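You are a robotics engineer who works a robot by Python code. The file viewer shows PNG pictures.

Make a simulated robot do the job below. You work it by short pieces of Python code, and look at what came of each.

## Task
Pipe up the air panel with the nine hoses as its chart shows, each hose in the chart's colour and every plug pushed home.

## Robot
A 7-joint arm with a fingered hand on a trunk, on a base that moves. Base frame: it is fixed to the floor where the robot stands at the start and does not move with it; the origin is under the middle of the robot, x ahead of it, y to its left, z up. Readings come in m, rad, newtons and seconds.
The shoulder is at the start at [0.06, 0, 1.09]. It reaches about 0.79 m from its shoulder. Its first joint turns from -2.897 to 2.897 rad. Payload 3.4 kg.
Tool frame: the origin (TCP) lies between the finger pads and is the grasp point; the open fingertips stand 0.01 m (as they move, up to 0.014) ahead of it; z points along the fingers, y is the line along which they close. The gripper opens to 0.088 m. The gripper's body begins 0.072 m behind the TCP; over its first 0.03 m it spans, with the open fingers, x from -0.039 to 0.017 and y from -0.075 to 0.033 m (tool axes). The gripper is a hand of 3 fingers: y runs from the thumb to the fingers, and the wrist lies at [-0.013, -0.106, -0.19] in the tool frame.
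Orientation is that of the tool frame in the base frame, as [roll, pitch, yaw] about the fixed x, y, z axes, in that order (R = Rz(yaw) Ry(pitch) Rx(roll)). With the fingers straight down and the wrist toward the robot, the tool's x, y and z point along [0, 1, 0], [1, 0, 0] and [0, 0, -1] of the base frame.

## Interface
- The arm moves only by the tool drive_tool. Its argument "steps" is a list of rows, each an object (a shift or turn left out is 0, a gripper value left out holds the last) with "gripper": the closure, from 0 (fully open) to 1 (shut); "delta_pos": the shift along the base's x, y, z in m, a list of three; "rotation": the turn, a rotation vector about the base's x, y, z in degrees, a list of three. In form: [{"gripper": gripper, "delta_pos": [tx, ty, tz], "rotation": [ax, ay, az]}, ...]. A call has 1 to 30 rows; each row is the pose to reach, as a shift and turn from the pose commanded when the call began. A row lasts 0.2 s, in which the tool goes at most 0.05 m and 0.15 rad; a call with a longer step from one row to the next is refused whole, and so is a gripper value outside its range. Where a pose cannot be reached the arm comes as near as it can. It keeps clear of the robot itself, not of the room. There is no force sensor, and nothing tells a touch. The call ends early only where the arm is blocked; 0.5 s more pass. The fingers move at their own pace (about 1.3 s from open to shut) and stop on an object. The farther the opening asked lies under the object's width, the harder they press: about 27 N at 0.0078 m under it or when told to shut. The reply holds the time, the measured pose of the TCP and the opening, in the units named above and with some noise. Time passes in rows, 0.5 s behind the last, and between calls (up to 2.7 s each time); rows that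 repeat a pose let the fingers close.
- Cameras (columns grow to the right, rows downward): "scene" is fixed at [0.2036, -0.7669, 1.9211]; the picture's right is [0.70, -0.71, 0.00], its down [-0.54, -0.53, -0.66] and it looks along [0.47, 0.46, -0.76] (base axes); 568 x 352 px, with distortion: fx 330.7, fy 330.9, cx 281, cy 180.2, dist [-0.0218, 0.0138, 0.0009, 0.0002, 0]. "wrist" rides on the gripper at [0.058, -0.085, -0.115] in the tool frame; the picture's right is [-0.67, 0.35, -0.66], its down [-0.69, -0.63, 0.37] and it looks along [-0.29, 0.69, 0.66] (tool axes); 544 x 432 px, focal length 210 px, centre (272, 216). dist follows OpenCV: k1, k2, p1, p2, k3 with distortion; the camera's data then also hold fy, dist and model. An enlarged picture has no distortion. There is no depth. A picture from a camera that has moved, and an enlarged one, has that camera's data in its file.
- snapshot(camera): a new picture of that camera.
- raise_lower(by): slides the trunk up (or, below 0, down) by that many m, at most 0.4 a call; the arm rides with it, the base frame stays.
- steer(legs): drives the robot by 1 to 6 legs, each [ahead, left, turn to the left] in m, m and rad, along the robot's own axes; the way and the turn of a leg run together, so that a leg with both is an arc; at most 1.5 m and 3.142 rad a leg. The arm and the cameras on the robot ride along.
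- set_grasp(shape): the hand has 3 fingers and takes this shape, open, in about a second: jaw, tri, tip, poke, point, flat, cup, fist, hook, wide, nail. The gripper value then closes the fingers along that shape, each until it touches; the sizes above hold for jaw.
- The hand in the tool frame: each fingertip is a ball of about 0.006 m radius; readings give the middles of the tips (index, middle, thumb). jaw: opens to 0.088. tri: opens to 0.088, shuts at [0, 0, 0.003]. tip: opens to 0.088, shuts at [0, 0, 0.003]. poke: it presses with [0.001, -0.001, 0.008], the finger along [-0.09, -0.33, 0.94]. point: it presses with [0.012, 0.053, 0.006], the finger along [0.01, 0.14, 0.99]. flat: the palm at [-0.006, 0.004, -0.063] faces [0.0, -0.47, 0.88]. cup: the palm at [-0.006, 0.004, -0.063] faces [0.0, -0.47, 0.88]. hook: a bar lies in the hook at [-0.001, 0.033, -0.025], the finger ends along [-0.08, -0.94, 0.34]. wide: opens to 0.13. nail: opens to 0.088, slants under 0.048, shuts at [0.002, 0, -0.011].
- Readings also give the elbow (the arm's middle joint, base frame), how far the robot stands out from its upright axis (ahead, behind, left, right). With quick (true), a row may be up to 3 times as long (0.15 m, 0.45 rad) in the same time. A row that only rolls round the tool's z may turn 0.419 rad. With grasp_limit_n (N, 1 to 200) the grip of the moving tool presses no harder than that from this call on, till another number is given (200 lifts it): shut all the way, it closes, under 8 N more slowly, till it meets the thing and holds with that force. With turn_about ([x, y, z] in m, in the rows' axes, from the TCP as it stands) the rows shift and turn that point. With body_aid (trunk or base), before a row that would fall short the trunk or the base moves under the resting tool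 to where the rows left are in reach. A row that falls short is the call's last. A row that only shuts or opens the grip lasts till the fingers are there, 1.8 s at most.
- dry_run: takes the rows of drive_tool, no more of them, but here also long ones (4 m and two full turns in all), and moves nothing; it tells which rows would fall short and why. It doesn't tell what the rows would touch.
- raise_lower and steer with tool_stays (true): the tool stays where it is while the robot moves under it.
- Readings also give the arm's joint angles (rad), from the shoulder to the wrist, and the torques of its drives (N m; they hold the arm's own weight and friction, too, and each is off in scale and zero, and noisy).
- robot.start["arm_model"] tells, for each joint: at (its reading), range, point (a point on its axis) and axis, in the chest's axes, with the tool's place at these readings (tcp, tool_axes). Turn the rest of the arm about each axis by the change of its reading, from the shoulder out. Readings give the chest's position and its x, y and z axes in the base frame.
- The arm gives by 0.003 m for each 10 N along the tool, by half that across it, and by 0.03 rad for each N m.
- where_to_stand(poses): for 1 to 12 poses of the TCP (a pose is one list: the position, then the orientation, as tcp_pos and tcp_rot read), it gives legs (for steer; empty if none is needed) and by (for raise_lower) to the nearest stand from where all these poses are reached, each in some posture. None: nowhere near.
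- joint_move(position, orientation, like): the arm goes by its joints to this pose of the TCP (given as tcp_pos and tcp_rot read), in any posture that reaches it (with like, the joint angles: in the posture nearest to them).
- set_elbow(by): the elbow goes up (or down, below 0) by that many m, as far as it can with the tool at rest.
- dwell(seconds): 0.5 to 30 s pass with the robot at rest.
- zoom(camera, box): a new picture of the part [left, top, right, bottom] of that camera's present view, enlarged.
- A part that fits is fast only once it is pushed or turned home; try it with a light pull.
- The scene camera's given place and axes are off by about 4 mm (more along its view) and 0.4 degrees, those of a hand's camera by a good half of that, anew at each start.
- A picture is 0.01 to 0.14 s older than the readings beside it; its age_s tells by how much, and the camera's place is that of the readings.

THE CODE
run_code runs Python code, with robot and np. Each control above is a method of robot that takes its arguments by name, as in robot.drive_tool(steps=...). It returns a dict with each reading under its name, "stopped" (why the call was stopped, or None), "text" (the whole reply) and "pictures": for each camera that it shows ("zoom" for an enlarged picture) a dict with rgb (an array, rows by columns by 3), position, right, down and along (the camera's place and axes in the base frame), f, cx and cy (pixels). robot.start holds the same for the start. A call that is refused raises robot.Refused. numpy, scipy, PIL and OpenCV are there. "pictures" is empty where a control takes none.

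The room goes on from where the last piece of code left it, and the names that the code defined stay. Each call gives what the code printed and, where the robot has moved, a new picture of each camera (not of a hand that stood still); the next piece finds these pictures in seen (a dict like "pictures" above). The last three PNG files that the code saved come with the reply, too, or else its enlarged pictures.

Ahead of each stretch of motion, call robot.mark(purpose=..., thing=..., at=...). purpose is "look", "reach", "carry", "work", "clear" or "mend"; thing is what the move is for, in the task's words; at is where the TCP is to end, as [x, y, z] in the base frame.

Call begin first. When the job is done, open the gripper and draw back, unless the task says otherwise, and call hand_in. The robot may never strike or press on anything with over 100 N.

Request:
begin()

```text
The code runs in /workdir/runs/start0.
t: 0.0
tcp_pos: [0.2248, -0.3074, 1.3033]
tcp_rot: [3.14, 0.0, 1.57]
opening: 0.0876
shape: jaw
fingertips: [[0.005, 0.0491, 0.0021], [-0.0088, 0.05, 0.0036], [0.0007, -0.05, 0.0006]]
joint angles: [1.532, 0.059, 0.157, 1.136, 0.635, 1.759, -1.194]
joint torques: [-0.06, -6.21, 0.16, -4.14, 0.45, -0.15, 0.04]
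elbow: [0.0689, -0.0468, 1.3476]
trunk travel left (down, up): [-0.563, 0.027]
robot x, y, heading: [-0.0032, 0.0017, 0.001]
stands out: [0.288, 0.245, 0.237, 0.366]
chest position: [0.0003, 0.0005, 1.0888]
chest axes: [[1.0, 0.0, 0.0008], [0.0, 1.0, -0.0001], [-0.0008, 0.0001, 1.0]]
at 0 s; pictures: scene, wrist
```

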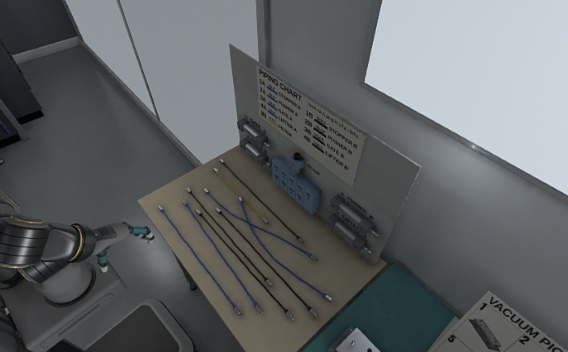

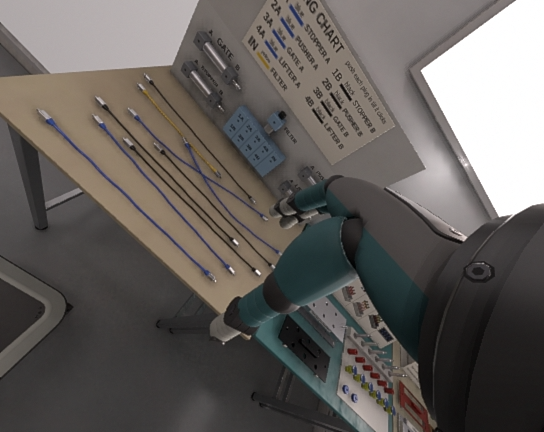

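```python
print(robot.start.keys())
for k,v in robot.start.items():
    if k not in('pictures','text'): print(k,v)
for c,p in robot.start['pictures'].items():
    print(c,{k:v for k,v in p.items() if k!='rgb'})
r=robot.zoom(camera='scene',box=[245,60,375,190])
r=robot.zoom(camera='scene',box=[225,105,395,275])
r=robot.zoom(camera='scene',box=[140,145,350,330])
print(r['text'])
```

```text
dict_keys(['stopped', 'text', 't', 'tcp_pos', 'tcp_rot', 'opening', 'shape', 'fingertips', 'joint angles', 'joint torques', 'elbow', 'trunk travel left (down, up)', 'robot x, y, heading', 'stands out', 'chest position', 'chest axes', 'pictures', 'arm_model'])
stopped None
t 0.0
tcp_pos [0.2248, -0.3074, 1.3033]
tcp_rot [3.14, 0.0, 1.57]
opening 0.0876
shape jaw
fingertips [[0.005, 0.0491, 0.0021], [-0.0088, 0.05, 0.0036], [0.0007, -0.05, 0.0006]]
joint angles [1.532, 0.059, 0.157, 1.136, 0.635, 1.759, -1.194]
joint torques [-0.06, -6.21, 0.16, -4.14, 0.45, -0.15, 0.04]
elbow [0.0689, -0.0468, 1.3476]
trunk travel left (down, up) [-0.563, 0.027]
robot x, y, heading [-0.0032, 0.0017, 0.001]
stands out [0.288, 0.245, 0.237, 0.366]
chest position [0.0003, 0.0005, 1.0888]
chest axes [[1.0, 0.0, 0.0008], [0.0, 1.0, -0.0001], [-0.0008, 0.0001, 1.0]]
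arm_model {'at': [1.5331, 0.05899, 0.15708, 1.13691, 0.63547, 1.75877, -1.19363], 'range': [[-2.86234, 2.86234], [-1.46608, 2.05949], [-2.56563, 2.56563], [0.03491, 2.56563], [-2.86234, 2.86234], [-2.00713, 2.00713], [-3.00197, 3.00197]], 'point': [[0.0608, -0.0001, -0.1532], [0.0609, -0.0001, 0.0003], [0.0611, -0.0047, 0.0783], [0.0683, -0.049, 0.2582], [0.0831, -0.1275, 0.3265], [0.1205, -0.3204, 0.404], [0.1626, -0.3204, 0.3481]], 'axis': [[-0.0008, 0.0001, -1.0], [0.9993, 0.0376, -0.0008], [0.003, -0.059, 0.9983], [0.9811, 0.1931, 0.0084], [0.1767, -0.9134, 0.3667], [0.7429, 0.3681, 0.559], [0.6013, 0.0, -0.7991]], 'slides': [False, False, False, False, False, False, False], 'tcp': [0.2262, -0.3077, 0.2141], 'tool_axes': [[0.0001, 1.0, 0.0001], [1.0, -0.0001, -0.0007], [-0.0007, 0.0001, -1.0]]}
scene {'position': array([ 0.2036, -0.7669,  1.9211]), 'right': array([ 0.7018, -0.7123,  0.    ]), 'down': array([-0.5381, -0.5302, -0.6553]), 'along': array([ 0.4668,  0.4599, -0.7554]), 'f': 330.7, 'cx': 281.0, 'cy': 180.2, 'fy': 330.9, 'dist': array([-0.0218,  0.0138,  0.0009,  0.0002,  0.    ]), 'model': 'radial', 'age_s': 0.086}
wrist {'position': array([ 0.1381, -0.2482,  1.4182]), 'right': array([ 0.3479, -0.6711,  0.6547]), 'down': array([-0.6286, -0.6851, -0.368 ]), 'along': array([ 0.6955, -0.2835, -0.6602]), 'f': 210.1, 'cx': 272.0, 'cy': 216.0, 'age_s': 0.034}
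1.89 times; it has an f, cx and cy of its own
at 0 s; pictures: 002_zoom.png, 003_zoom.png, 004_zoom.png
```

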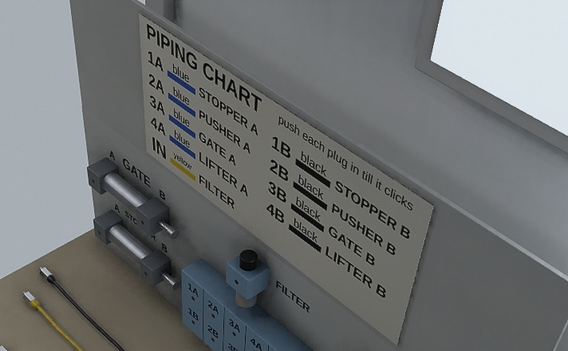

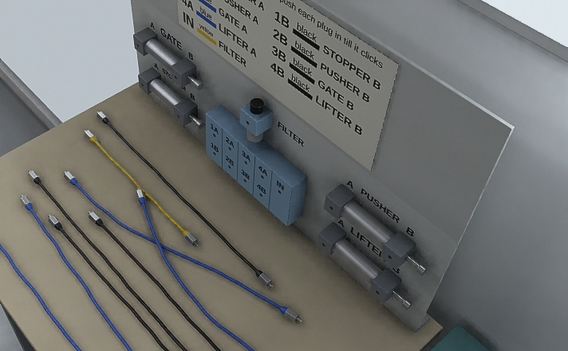

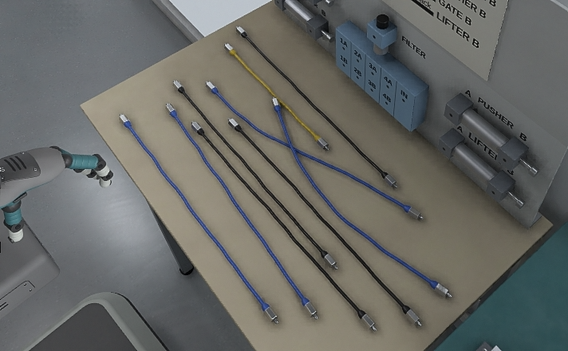

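```python
from PIL import Image
import cv2, os
def save(name,rgb,s=1):
    im=Image.fromarray(np.asarray(rgb).astype(np.uint8))
    if s!=1: im=im.resize((int(im.width*s),int(im.height*s)),Image.BICUBIC)
    im.save(name)
Z={}
def zoom(cam,box,name=None,s=2):
    r=robot.zoom(camera=cam,box=box)
    p=r['pictures']['zoom']
    if name: Z[name]=p; save(name+'.png',p['rgb'],s)
    return p
p=zoom('scene',[260,150,354,208],'a')
print({k:v for k,v in p.items() if k!='rgb'},p['rgb'].shape)
zoom('scene',[215,112,309,170],'b')
zoom('scene',[305,195,399,253],'c')
```

```text
{'position': array([ 0.2036, -0.7669,  1.9211]), 'right': array([ 0.7018, -0.7123,  0.    ]), 'down': array([-0.5381, -0.5302, -0.6553]), 'along': array([ 0.4668,  0.4599, -0.7554]), 'f': 1996.1, 'cx': 126.8, 'cy': 182.9, 'age_s': 0.086} (351, 568, 3)
at 0 s; pictures: a.png, b.png, c.png
```

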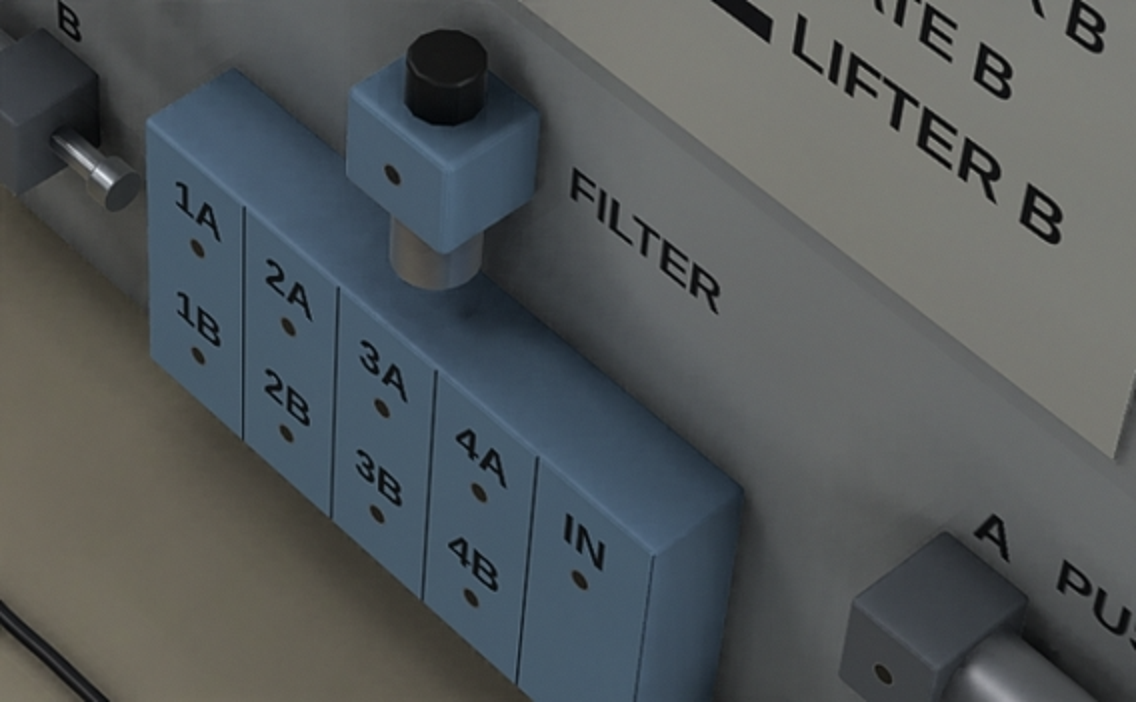

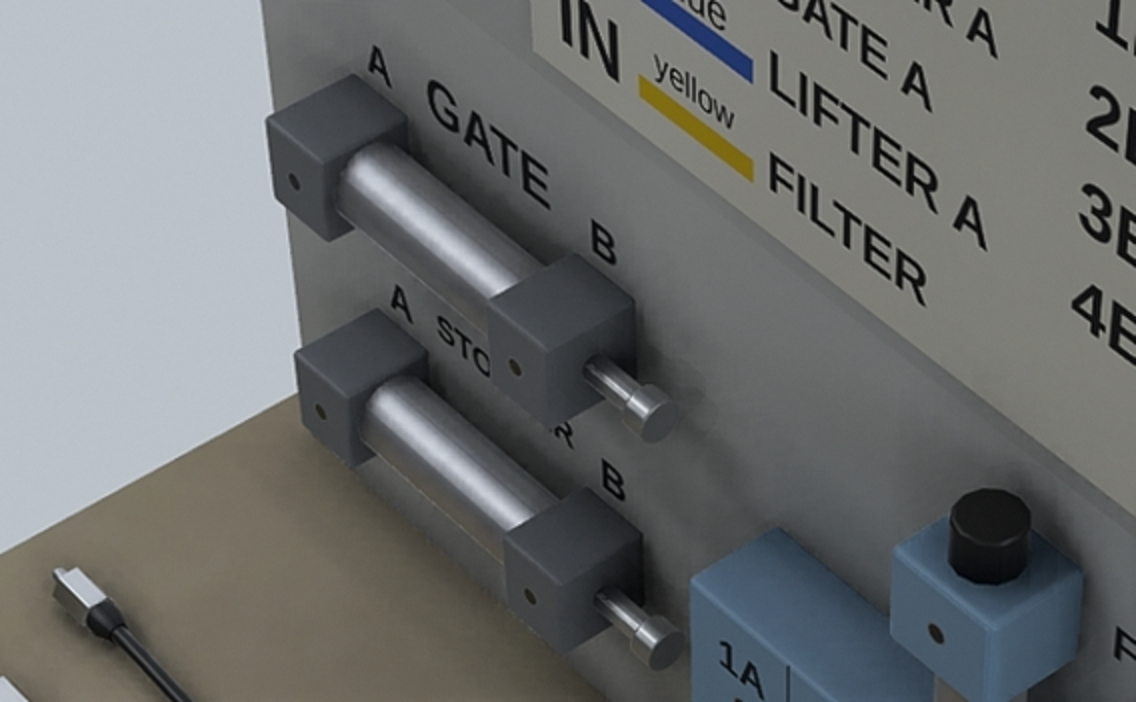

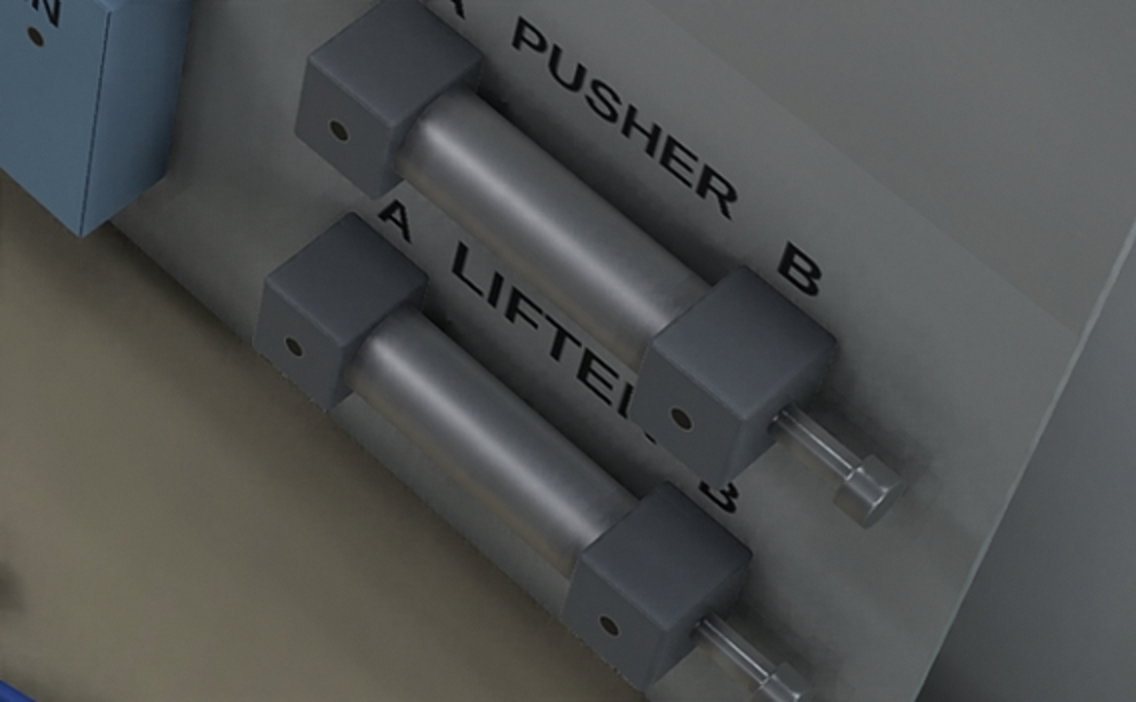

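```python
zoom('scene',[170,150,264,208],'d')
zoom('scene',[225,272,319,330],'e')
zoom('scene',[255,210,349,268],'f')
```

```text
at 0 s; pictures: d.png, e.png, f.png
```

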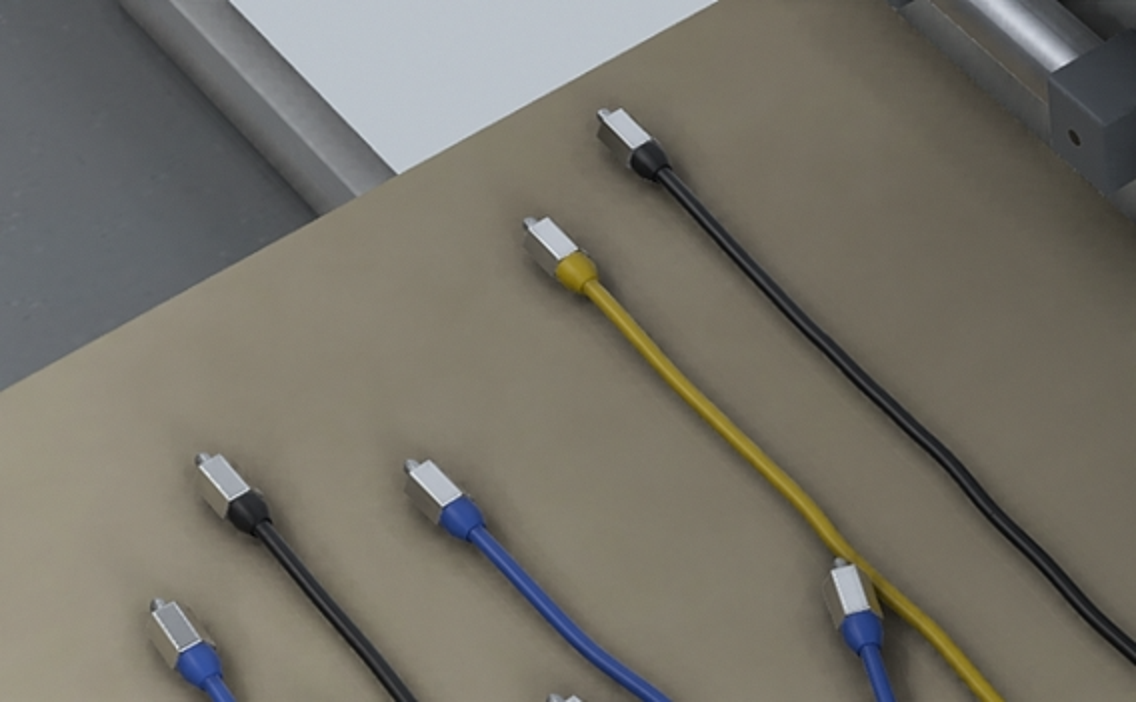

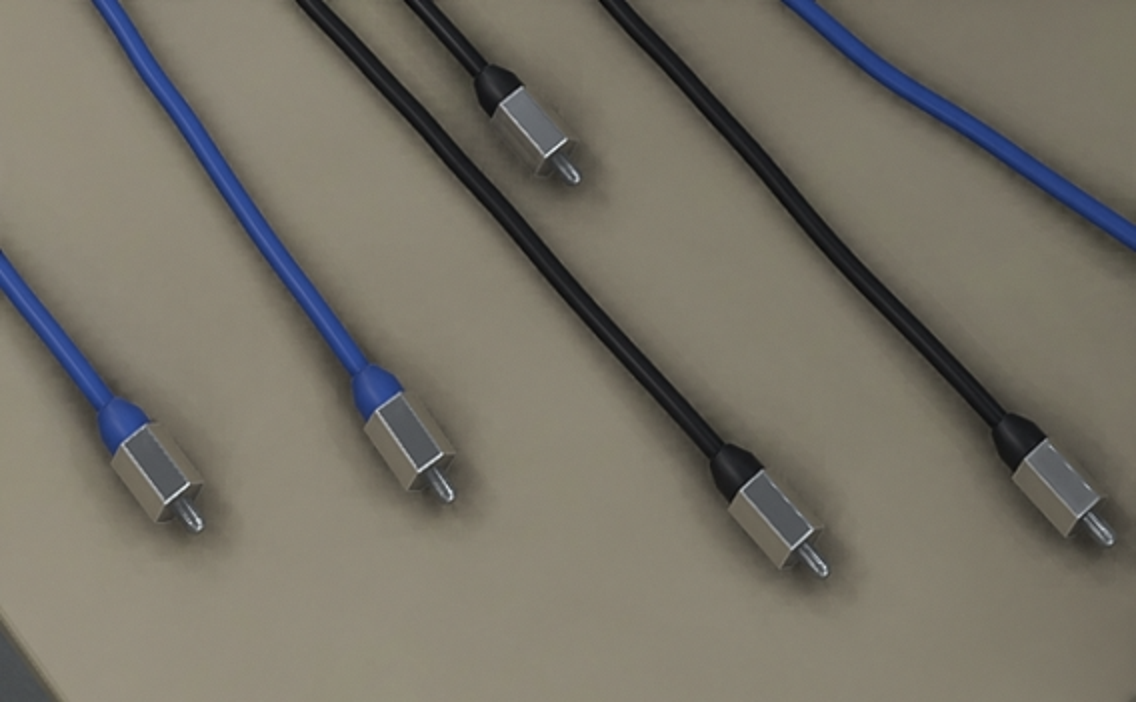

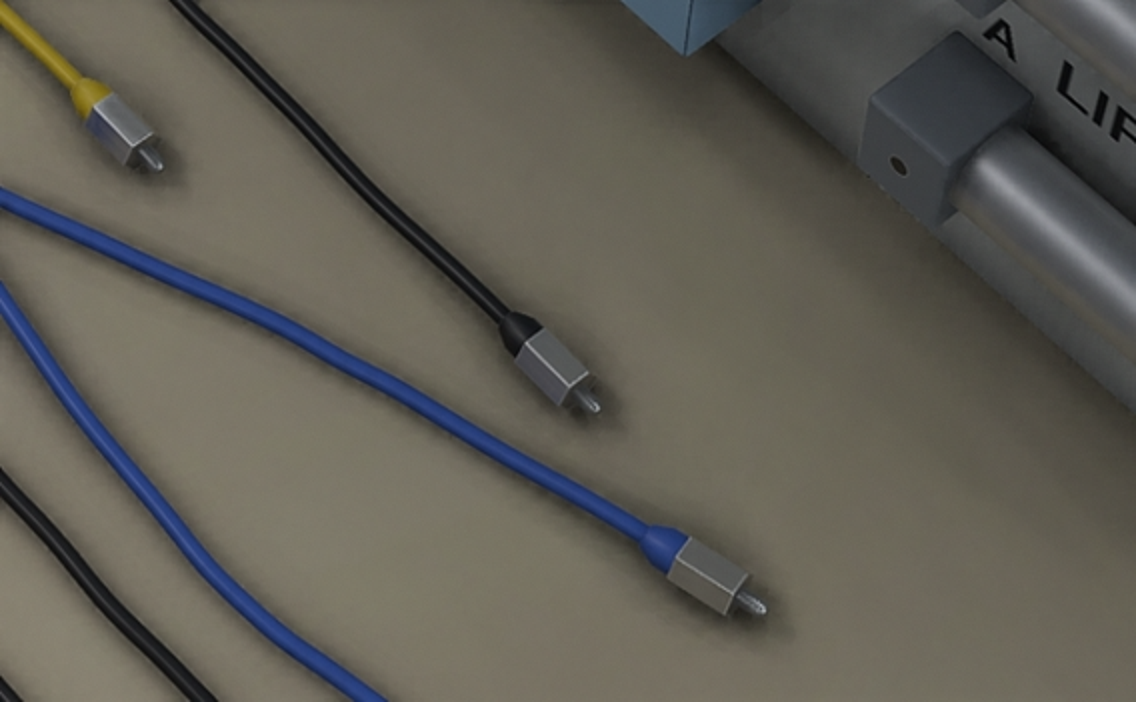

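```python
p=zoom('wrist',[205,95,305,175],'w1')
print({k:v for k,v in p.items() if k!='rgb'},p['rgb'].shape)
zoom('wrist',[165,25,265,115],'w2')
zoom('wrist',[25,60,175,170],'w3')
```

```text
{'position': array([ 0.1381, -0.2482,  1.4182]), 'right': array([ 0.3479, -0.6711,  0.6547]), 'down': array([-0.6286, -0.6851, -0.368 ]), 'along': array([ 0.6955, -0.2835, -0.6602]), 'f': 1134.6, 'cx': 363.8, 'cy': 653.4, 'age_s': 0.034} (432, 544, 3)
at 0 s; pictures: w1.png, w2.png, w3.png
```

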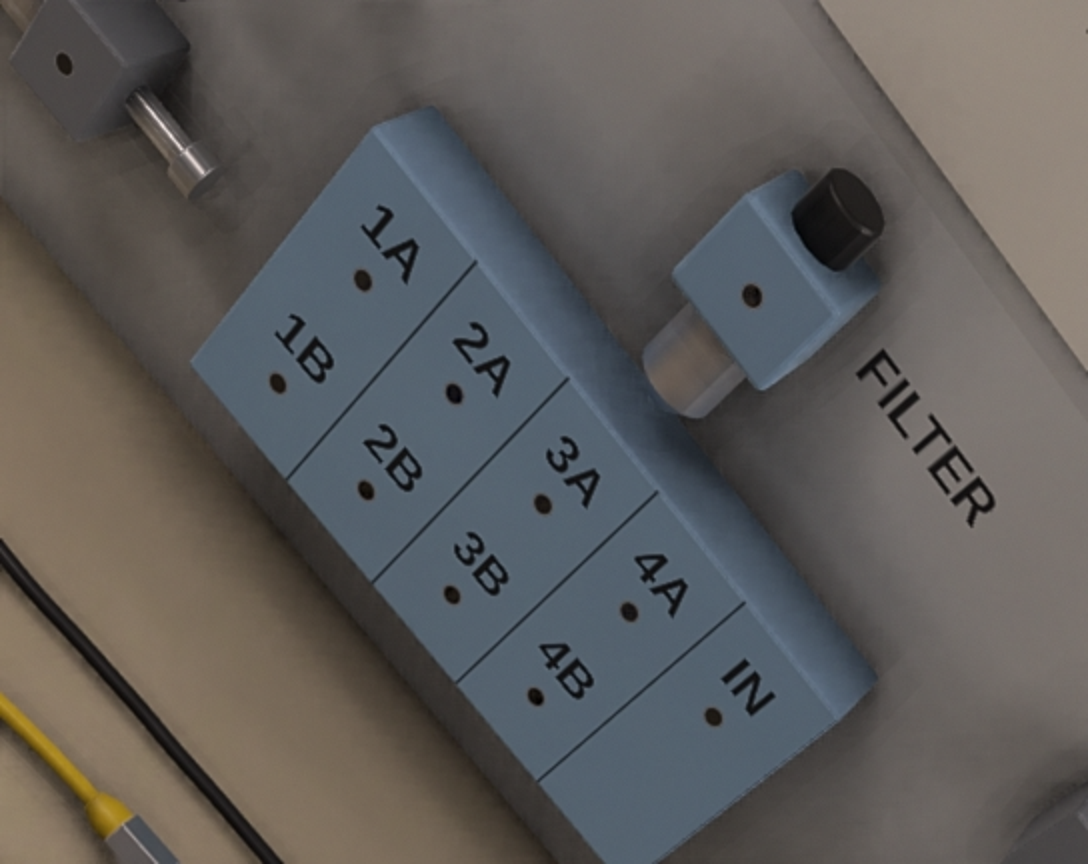

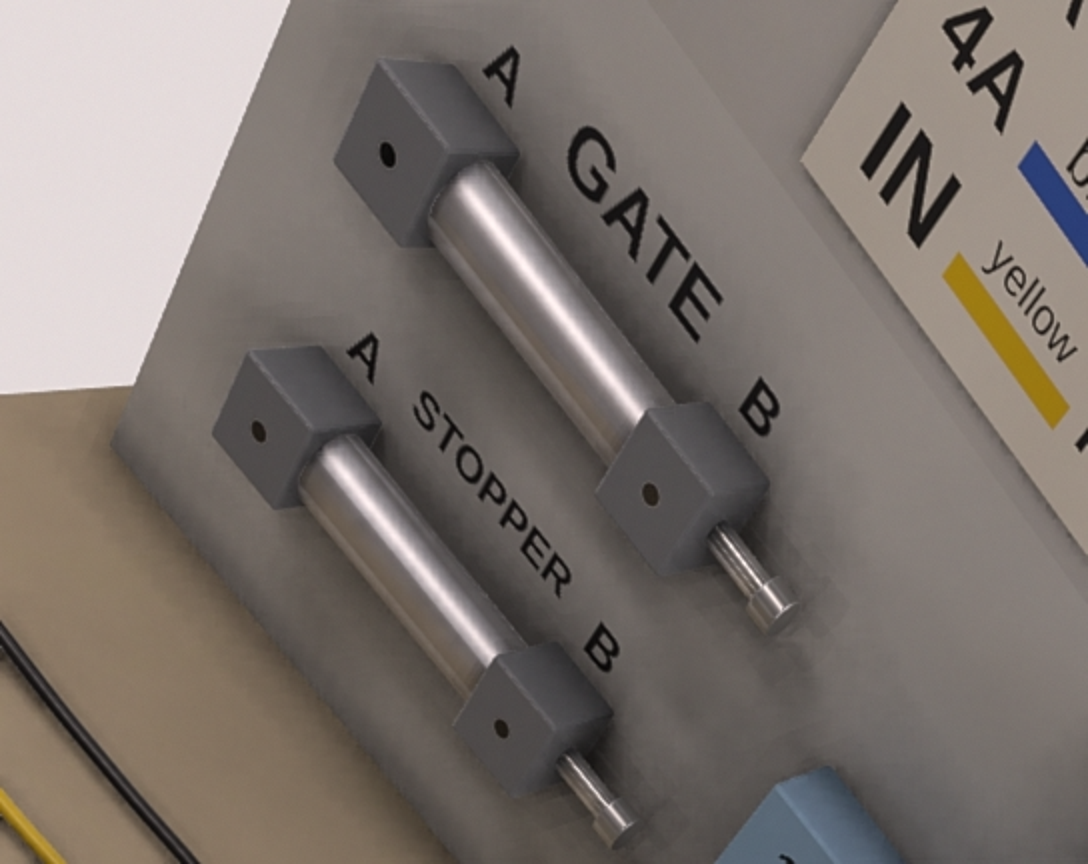

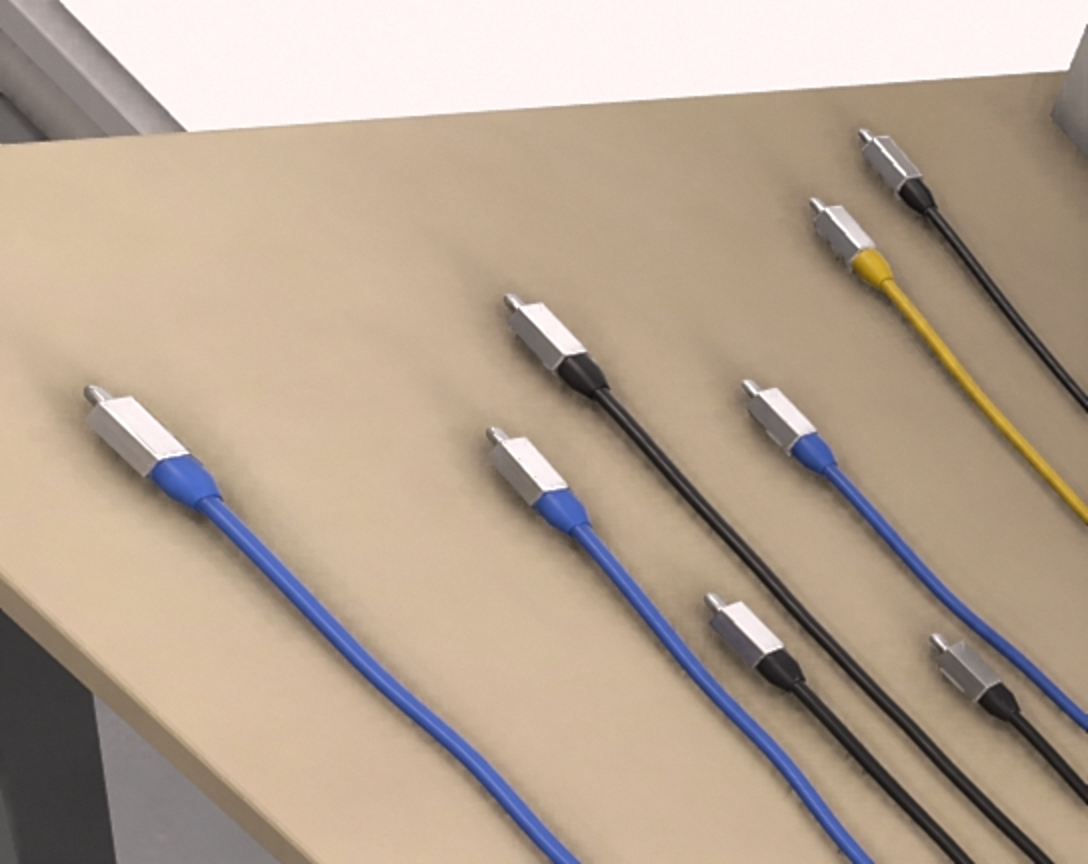

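```python
zoom('wrist',[255,145,355,235],'w4')
zoom('wrist',[190,190,310,295],'w5')
zoom('wrist',[230,0,410,170],'w6')
def ray(p,u,v):
    d=p['along']+p['right']*(u-p['cx'])/p['f']+p['down']*(v-p['cy'])/p['f']
    return np.array(p['position']),d/np.linalg.norm(d)
def proj(p,X):
    d=np.asarray(X)-p['position']
    z=d@p['along']
    return np.stack([p['cx']+p['f']*(d@p['right'])/z,p['cy']+p['f']*(d@p['down'])/z],-1)
def tri(rays):
    A=np.zeros((3,3));b=np.zeros(3)
    for o,d in rays:
        M=np.eye(3)-np.outer(d,d);A+=M;b+=M@o
    X=np.linalg.solve(A,b)
    return X,[np.linalg.norm(np.cross(X-o,d)) for o,d in rays]
def R2(n,u,v,s=2): return ray(Z[n],(u+0.5)/s-0.5,(v+0.5)/s-0.5)
obs={'1A':[('a',197,248),('w1',363,280)],'2A':[('a',289,326),('w1',455,393)],'3A':[('a',382,408),('w1',543,504)],'4A':[('a',479,492),('w1',629,612)],'IN':[('a',580,580),('w1',713,717)],
'1B':[('a',198,356),('w1',278,383)],'2B':[('a',286,434),('w1',366,490)],'3B':[('a',377,514),('w1',452,595)],'4B':[('a',471,598),('w1',536,697)],'F':[('a',392,174),('w1',752,295)],
'GA':[('b',294,181),('w2',388,154)],'GB':[('b',515,367),('w2',651,494)],'SA':[('b',321,411),('w2',259,432)],'SB':[('b',530,596),('w2',502,728)],
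't1':[('d',602,112),('w3',862,131)],'t2':[('d',527,220),('w3',813,201)],'t3':[('d',199,456),('w3',507,297)],'t4':[('d',408,463),('w3',745,383)],'t5':[('d',156,601),('w3',491,430)]}
np.set_printoptions(precision=4,suppress=True,linewidth=160)
for k,o in obs.items():
    X,e=tri([R2(*x) for x in o]);print(k,X,np.round(e,4))
```

```text
1A [ 0.8029 -0.1511  0.9876] [0.0003 0.0003]
2A [ 0.8001 -0.1946  0.9872] [0.0002 0.0002]
3A [ 0.7965 -0.2379  0.9866] [0.0001 0.0001]
4A [ 0.7932 -0.2813  0.986 ] [0.0001 0.0001]
IN [ 0.7899 -0.3249  0.9854] [0. 0.]
1B [ 0.8023 -0.1513  0.9365] [0.0001 0.0001]
2B [ 0.7991 -0.1946  0.9358] [0.0001 0.0001]
3B [ 0.7959 -0.238   0.9353] [0. 0.]
4B [ 0.7925 -0.2815  0.9349] [0.0001 0.0001]
F [ 0.7973 -0.2378  1.0894] [0.0004 0.0004]
GA [0.8217 0.0772 1.0566] [0.0012 0.0012]
GB [ 0.8123 -0.0408  1.0556] [0.0008 0.0008]
SA [0.8206 0.0767 0.9534] [0.0011 0.0011]
SB [ 0.8112 -0.0411  0.9525] [0.0005 0.0005]
t1 [0.7449 0.1464 0.8785] [0.0008 0.0008]
t2 [0.6918 0.1223 0.8791] [0.0009 0.0009]
t3 [0.5452 0.1123 0.8819] [0.0006 0.0006]
t4 [0.594  0.0616 0.8795] [0.0003 0.0003]
t5 [0.4996 0.0712 0.8818] [0.0002 0.0002]
at 0 s; pictures: w4.png, w5.png, w6.png
```

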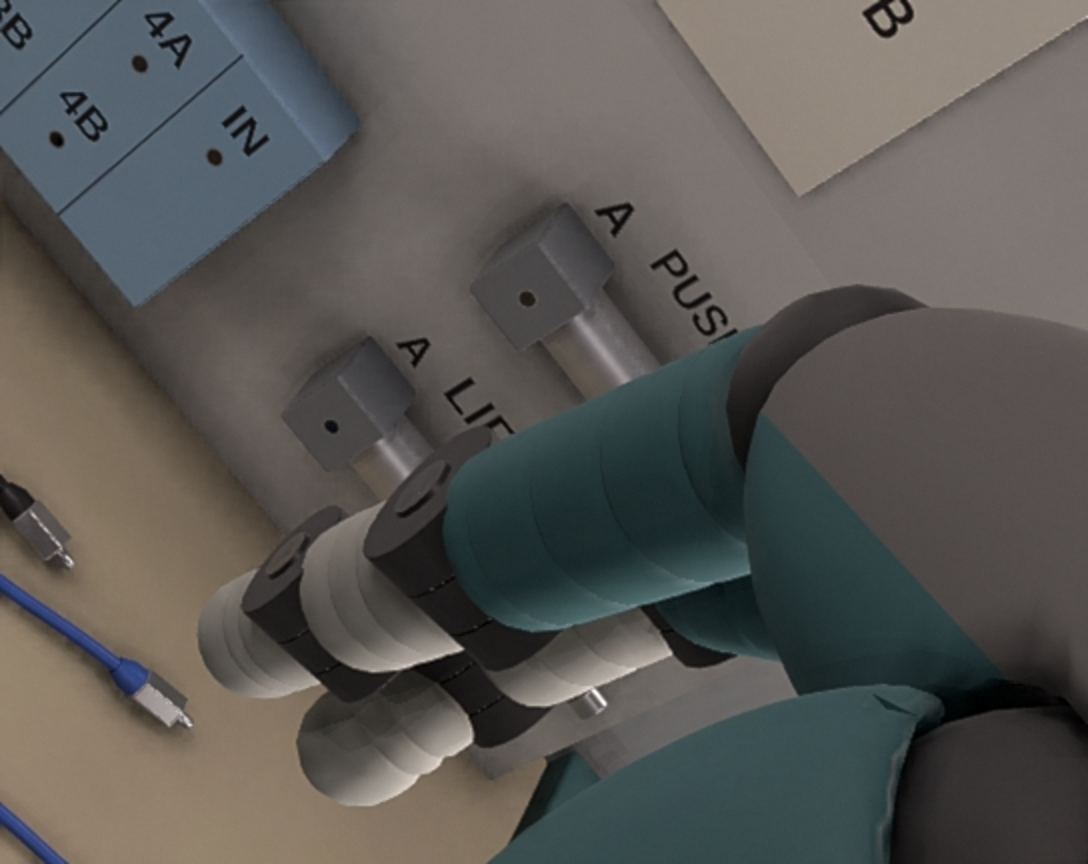

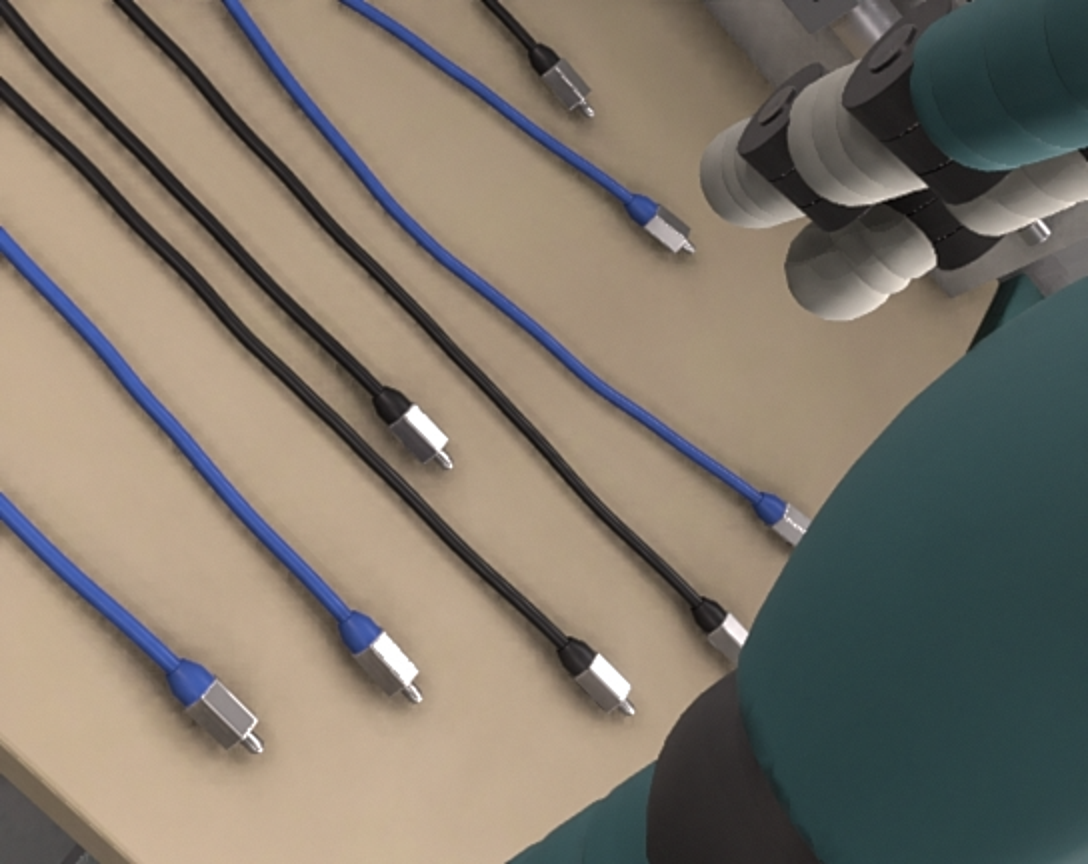

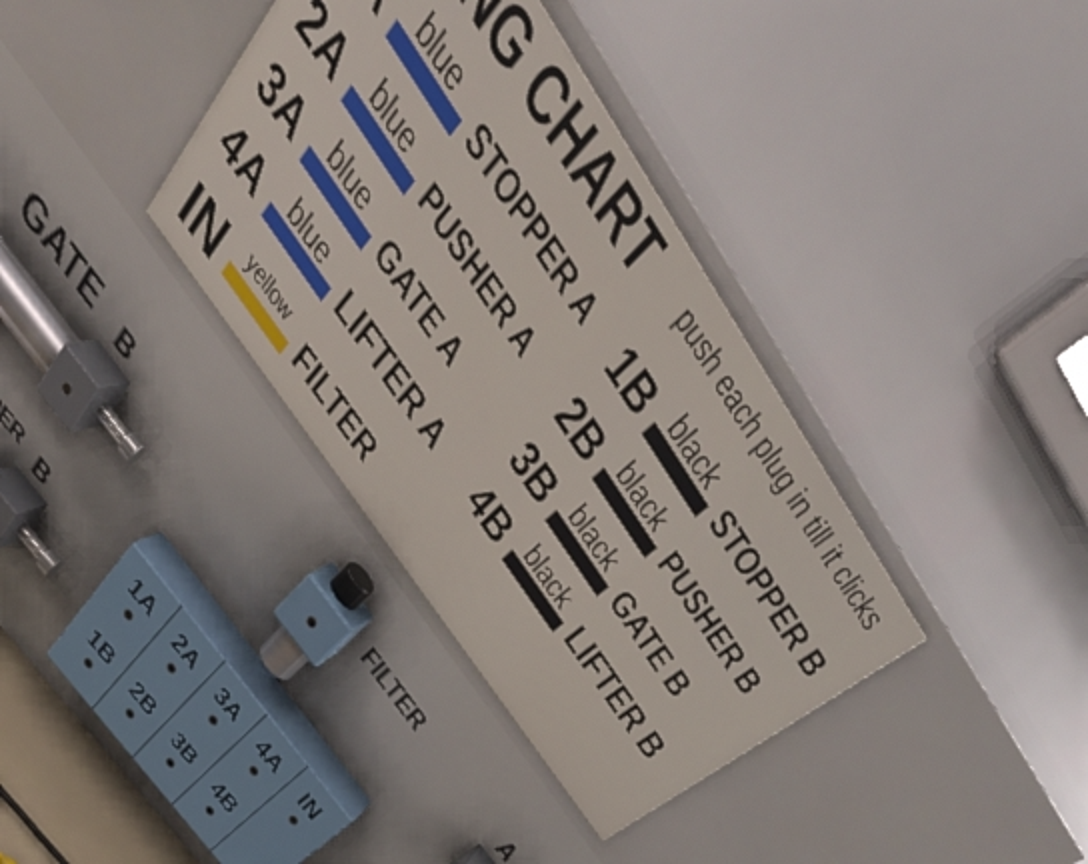

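```python
import time
obs2={'PA':[('c',339,130),('w4',527,298)],'LA':[('c',294,347),('w4',332,426)],
'r1':[('e',200,529),('w5',260,750)],'r2':[('e',451,499),('w5',418,700)],'r3':[('e',826,575),('w5',632,712)],'r4':[('e',577,181),('w5',450,466)],'r5':[('f',598,410),('w5',592,114)],'r6':[('f',764,611),('w5',692,250)]}
for k,o in obs2.items():
    X,e=tri([R2(*x) for x in o]);print(k,X,np.round(e,4))
def onplane(r,p0,n):
    o,d=r; return o+d*((np.asarray(p0)-o)@n)/(d@n)
P0={k:tri([R2(*x) for x in o])[0] for k,o in {**obs,**obs2}.items()}
names=['1A','2A','3A','4A','IN','1B','2B','3B','4B','F','GA','GB','SA','SB','PA','LA']
A=np.array([P0[k] for k in names]);c=A.mean(0);n=np.linalg.svd(A-c)[2][2];n*=np.sign(n[0]);print(c,n,(A-c)@n*1000)
P0['PB']=onplane(R2('c',681,419),c,n);P0['LB']=onplane(R2('c',609,625),c,n);print(P0['PB'],P0['LB'])
# top view of the bench
S=zoom('scene',[125,120,400,352])
def topview(p,z,x0=0.33,x1=0.9,y0=-0.72,y1=0.28,res=0.001):
    xs=np.arange(x1,x0,-res);ys=np.arange(y1,y0,-res)
    X,Y=np.meshgrid(xs,ys,indexing='ij')
    uv=proj(p,np.stack([X,Y,np.full_like(X,z)],-1)).astype(np.float32)
    return cv2.remap(p['rgb'],uv[...,0],uv[...,1],cv2.INTER_CUBIC)
tiles=[]
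for bx in range(125,400,88):
    for by in range(120,352,54):
        b=[bx,min(by,352-58),bx+94,min(by,352-58)+58]
        tiles.append(zoom('scene',b))
def mosaic(tiles,z,x0=0.33,x1=0.9,y0=-0.72,y1=0.28,res=0.001):
    xs=np.arange(x1,x0,-res);ys=np.arange(y1,y0,-res)
    X,Y=np.meshgrid(xs,ys,indexing='ij');Pw=np.stack([X,Y,np.full_like(X,z)],-1)
    out=np.zeros(X.shape+(3,),np.uint8)
    for p in tiles:
        uv=proj(p,Pw).astype(np.float32);h,w=p['rgb'].shape[:2]
        m=(uv[...,0]>1)&(uv[...,0]<w-2)&(uv[...,1]>1)&(uv[...,1]<h-2)
        im=cv2.remap(p['rgb'],uv[...,0],uv[...,1],cv2.INTER_CUBIC);out[m]=im[m]
    return out
def grid(im,x1=0.9,y1=0.28,res=0.001,step=0.1):
    im=im.copy();h,w=im.shape[:2]
    for x in np.arange(0,1.2,step):
        v=int(round((x1-x)/res))
        if 0<=v<h: im[v,::4]=(255,255,255);cv2.putText(im,'%.2f'%x,(2,v-2),0,0.4,(255,255,0),1)
    for y in np.arange(-1,1,step):
        u=int(round((y1-y)/res))
        if 0<=u<w: im[::4,u]=(255,255,255);cv2.putText(im,'%.2f'%y,(u+2,12),0,0.4,(255,255,0),1)
    return im
T0=mosaic(tiles,0.877);save('top.png',grid(T0),1.5)
```

```text
PA [ 0.7818 -0.4359  1.0519] [0.0002 0.0002]
LA [ 0.7807 -0.4359  0.9481] [0.0005 0.0005]
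r1 [ 0.3709 -0.4302  0.8706] [0.0017 0.0017]
r2 [ 0.4214 -0.4707  0.8701] [0.0014 0.0014]
r3 [ 0.4759 -0.5528  0.8695] [0.0016 0.0016]
r4 [ 0.5036 -0.4334  0.8712] [0.0014 0.0014]
r5 [ 0.6959 -0.4006  0.8719] [0.0009 0.0009]
r6 [ 0.6816 -0.4778  0.8699] [0.001 0.001]
[ 0.7999 -0.1933  0.9864] [ 0.997  -0.0771 -0.0106] [-0.2584  0.3229  0.0544  0.1199  0.2059 -0.3064 -0.1001  0.0651 -0.0335 -0.2132  0.151  -0.0744  0.1506 -0.0911  0.002   0.0052]
[ 0.7725 -0.5554  1.0497] [ 0.7715 -0.5552  0.9459]
at 0 s; pictures: top.png
```

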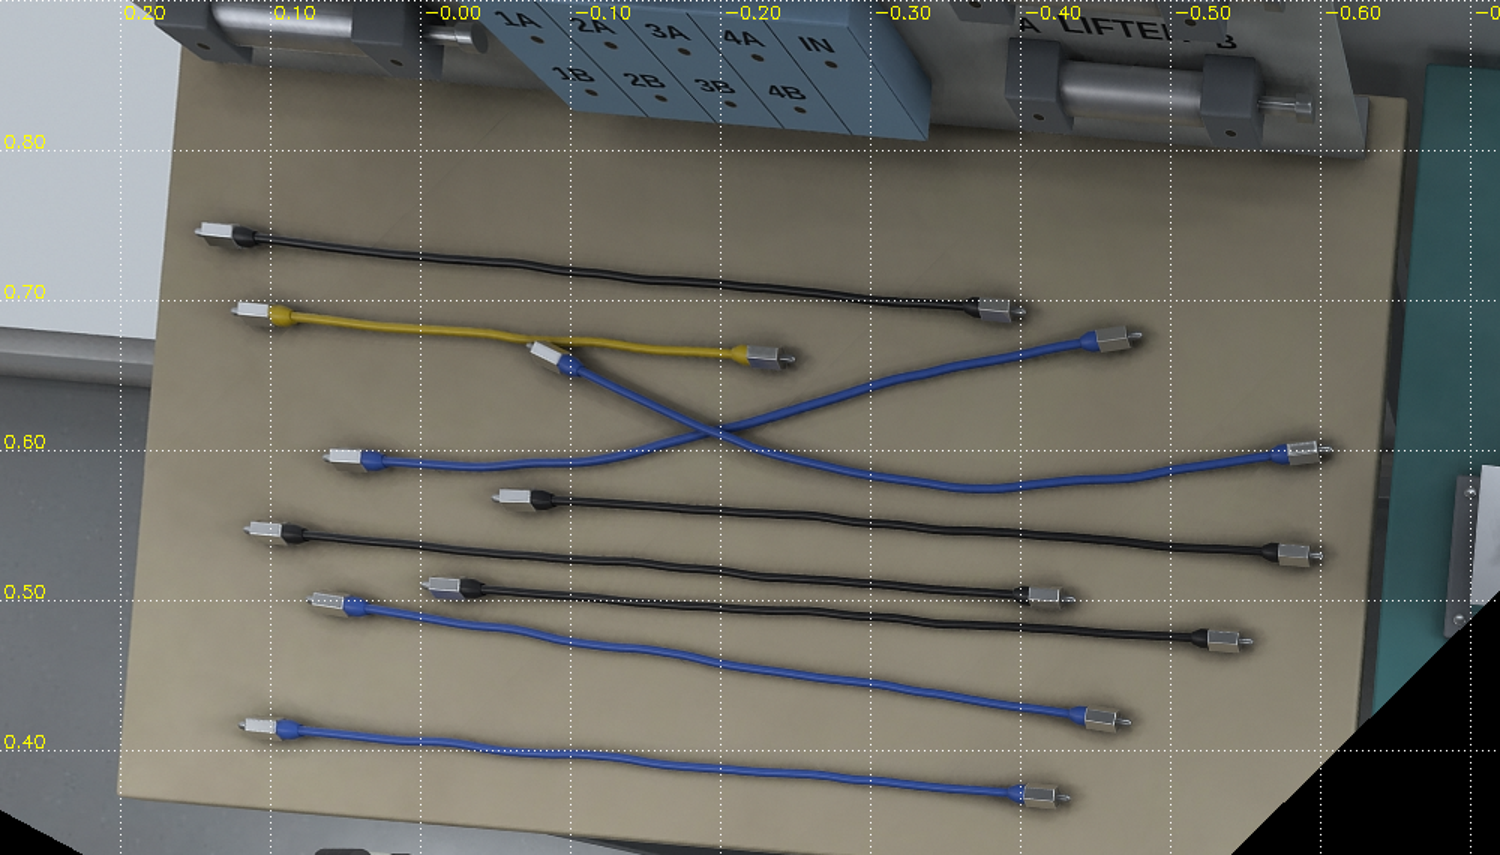

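```python
for i in range(4):
    r=robot.snapshot(camera='wrist')
    p=r['pictures']['wrist']
    print(r.keys() if i==0 else '',p['position'],p['right'],p['down'],p['along'],p['age_s'])
print(r['text'])
r=robot.dry_run(steps=[{'delta_pos':[0.2,0,-0.2]},{'delta_pos':[0.45,0,-0.4]}]);print(r)
import inspect
print([m for m in dir(robot) if not m.startswith('_')])
```

```text
dict_keys(['stopped', 'text', 'taken', 'pictures']) [ 0.1381 -0.2482  1.4182] [ 0.3479 -0.6711  0.6547] [-0.6286 -0.6851 -0.368 ] [ 0.6955 -0.2835 -0.6602] 0.034
 [ 0.1381 -0.2482  1.4182] [ 0.3479 -0.6711  0.6547] [-0.6286 -0.6851 -0.368 ] [ 0.6955 -0.2835 -0.6602] 0.034
 [ 0.1381 -0.2482  1.4182] [ 0.3479 -0.6711  0.6547] [-0.6286 -0.6851 -0.368 ] [ 0.6955 -0.2835 -0.6602] 0.034
 [ 0.1381 -0.2482  1.4182] [ 0.3479 -0.6711  0.6547] [-0.6286 -0.6851 -0.368 ] [ 0.6955 -0.2835 -0.6602] 0.034
taken
{'stopped': None, 'text': 'would fall short: row 2 (row 2: the arm is stretched; short by 0.04 m and 0.0 rad; no clear posture reaches the last pose from here; it does with the base 0.1 m ahead and 0.0 to the left; it does with the tool turned by [-0.367, -0.367, 0.0] rad about the base axes; with body_aid the robot looks for a place from which the rows are in reach)\nfingertips at the last pose, as now bent (base frame): [[0.724, -0.303, 0.902], [0.725, -0.317, 0.901], [0.625, -0.308, 0.903]]', 'would fall short': 'row 2 (row 2: the arm is stretched; short by 0.04 m and 0.0 rad; no clear posture reaches the last pose from here; it does with the base 0.1 m ahead and 0.0 to the left; it does with the tool turned by [-0.367, -0.367, 0.0] rad about the base axes; with body_aid the robot looks for a place from which the rows are in reach)', 'fingertips at the last pose, as now bent (base frame)': [[0.724, -0.303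, 0.902], [0.725, -0.317, 0.901], [0.625, -0.308, 0.903]], 'pictures': {}}
['Refused', 'start']
at 0 s; pictures: scene, wrist
```

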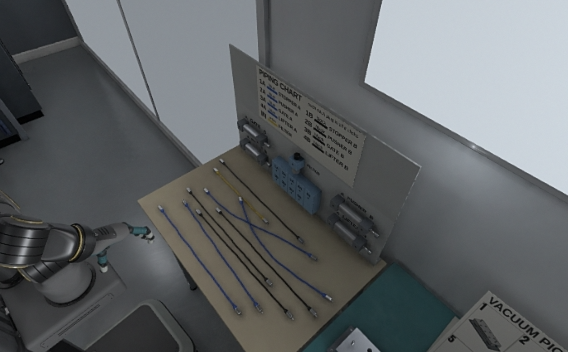

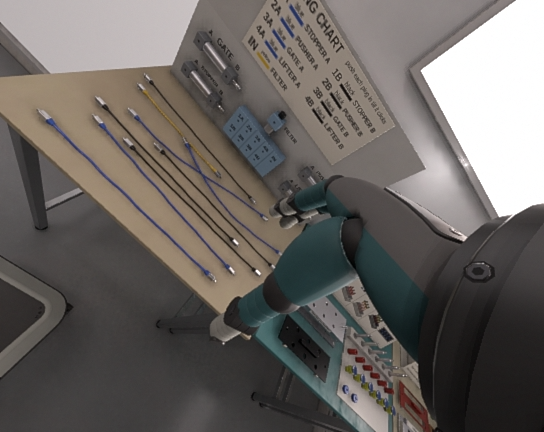

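```python
zoom('scene',[0,150,300,352],'g',2)
zoom('wrist',[0,100,340,432],'h',2)
zoom('scene',[70,205,170,280],'i',2)
```

```text
at 0 s; pictures: g.png, h.png, i.png
```

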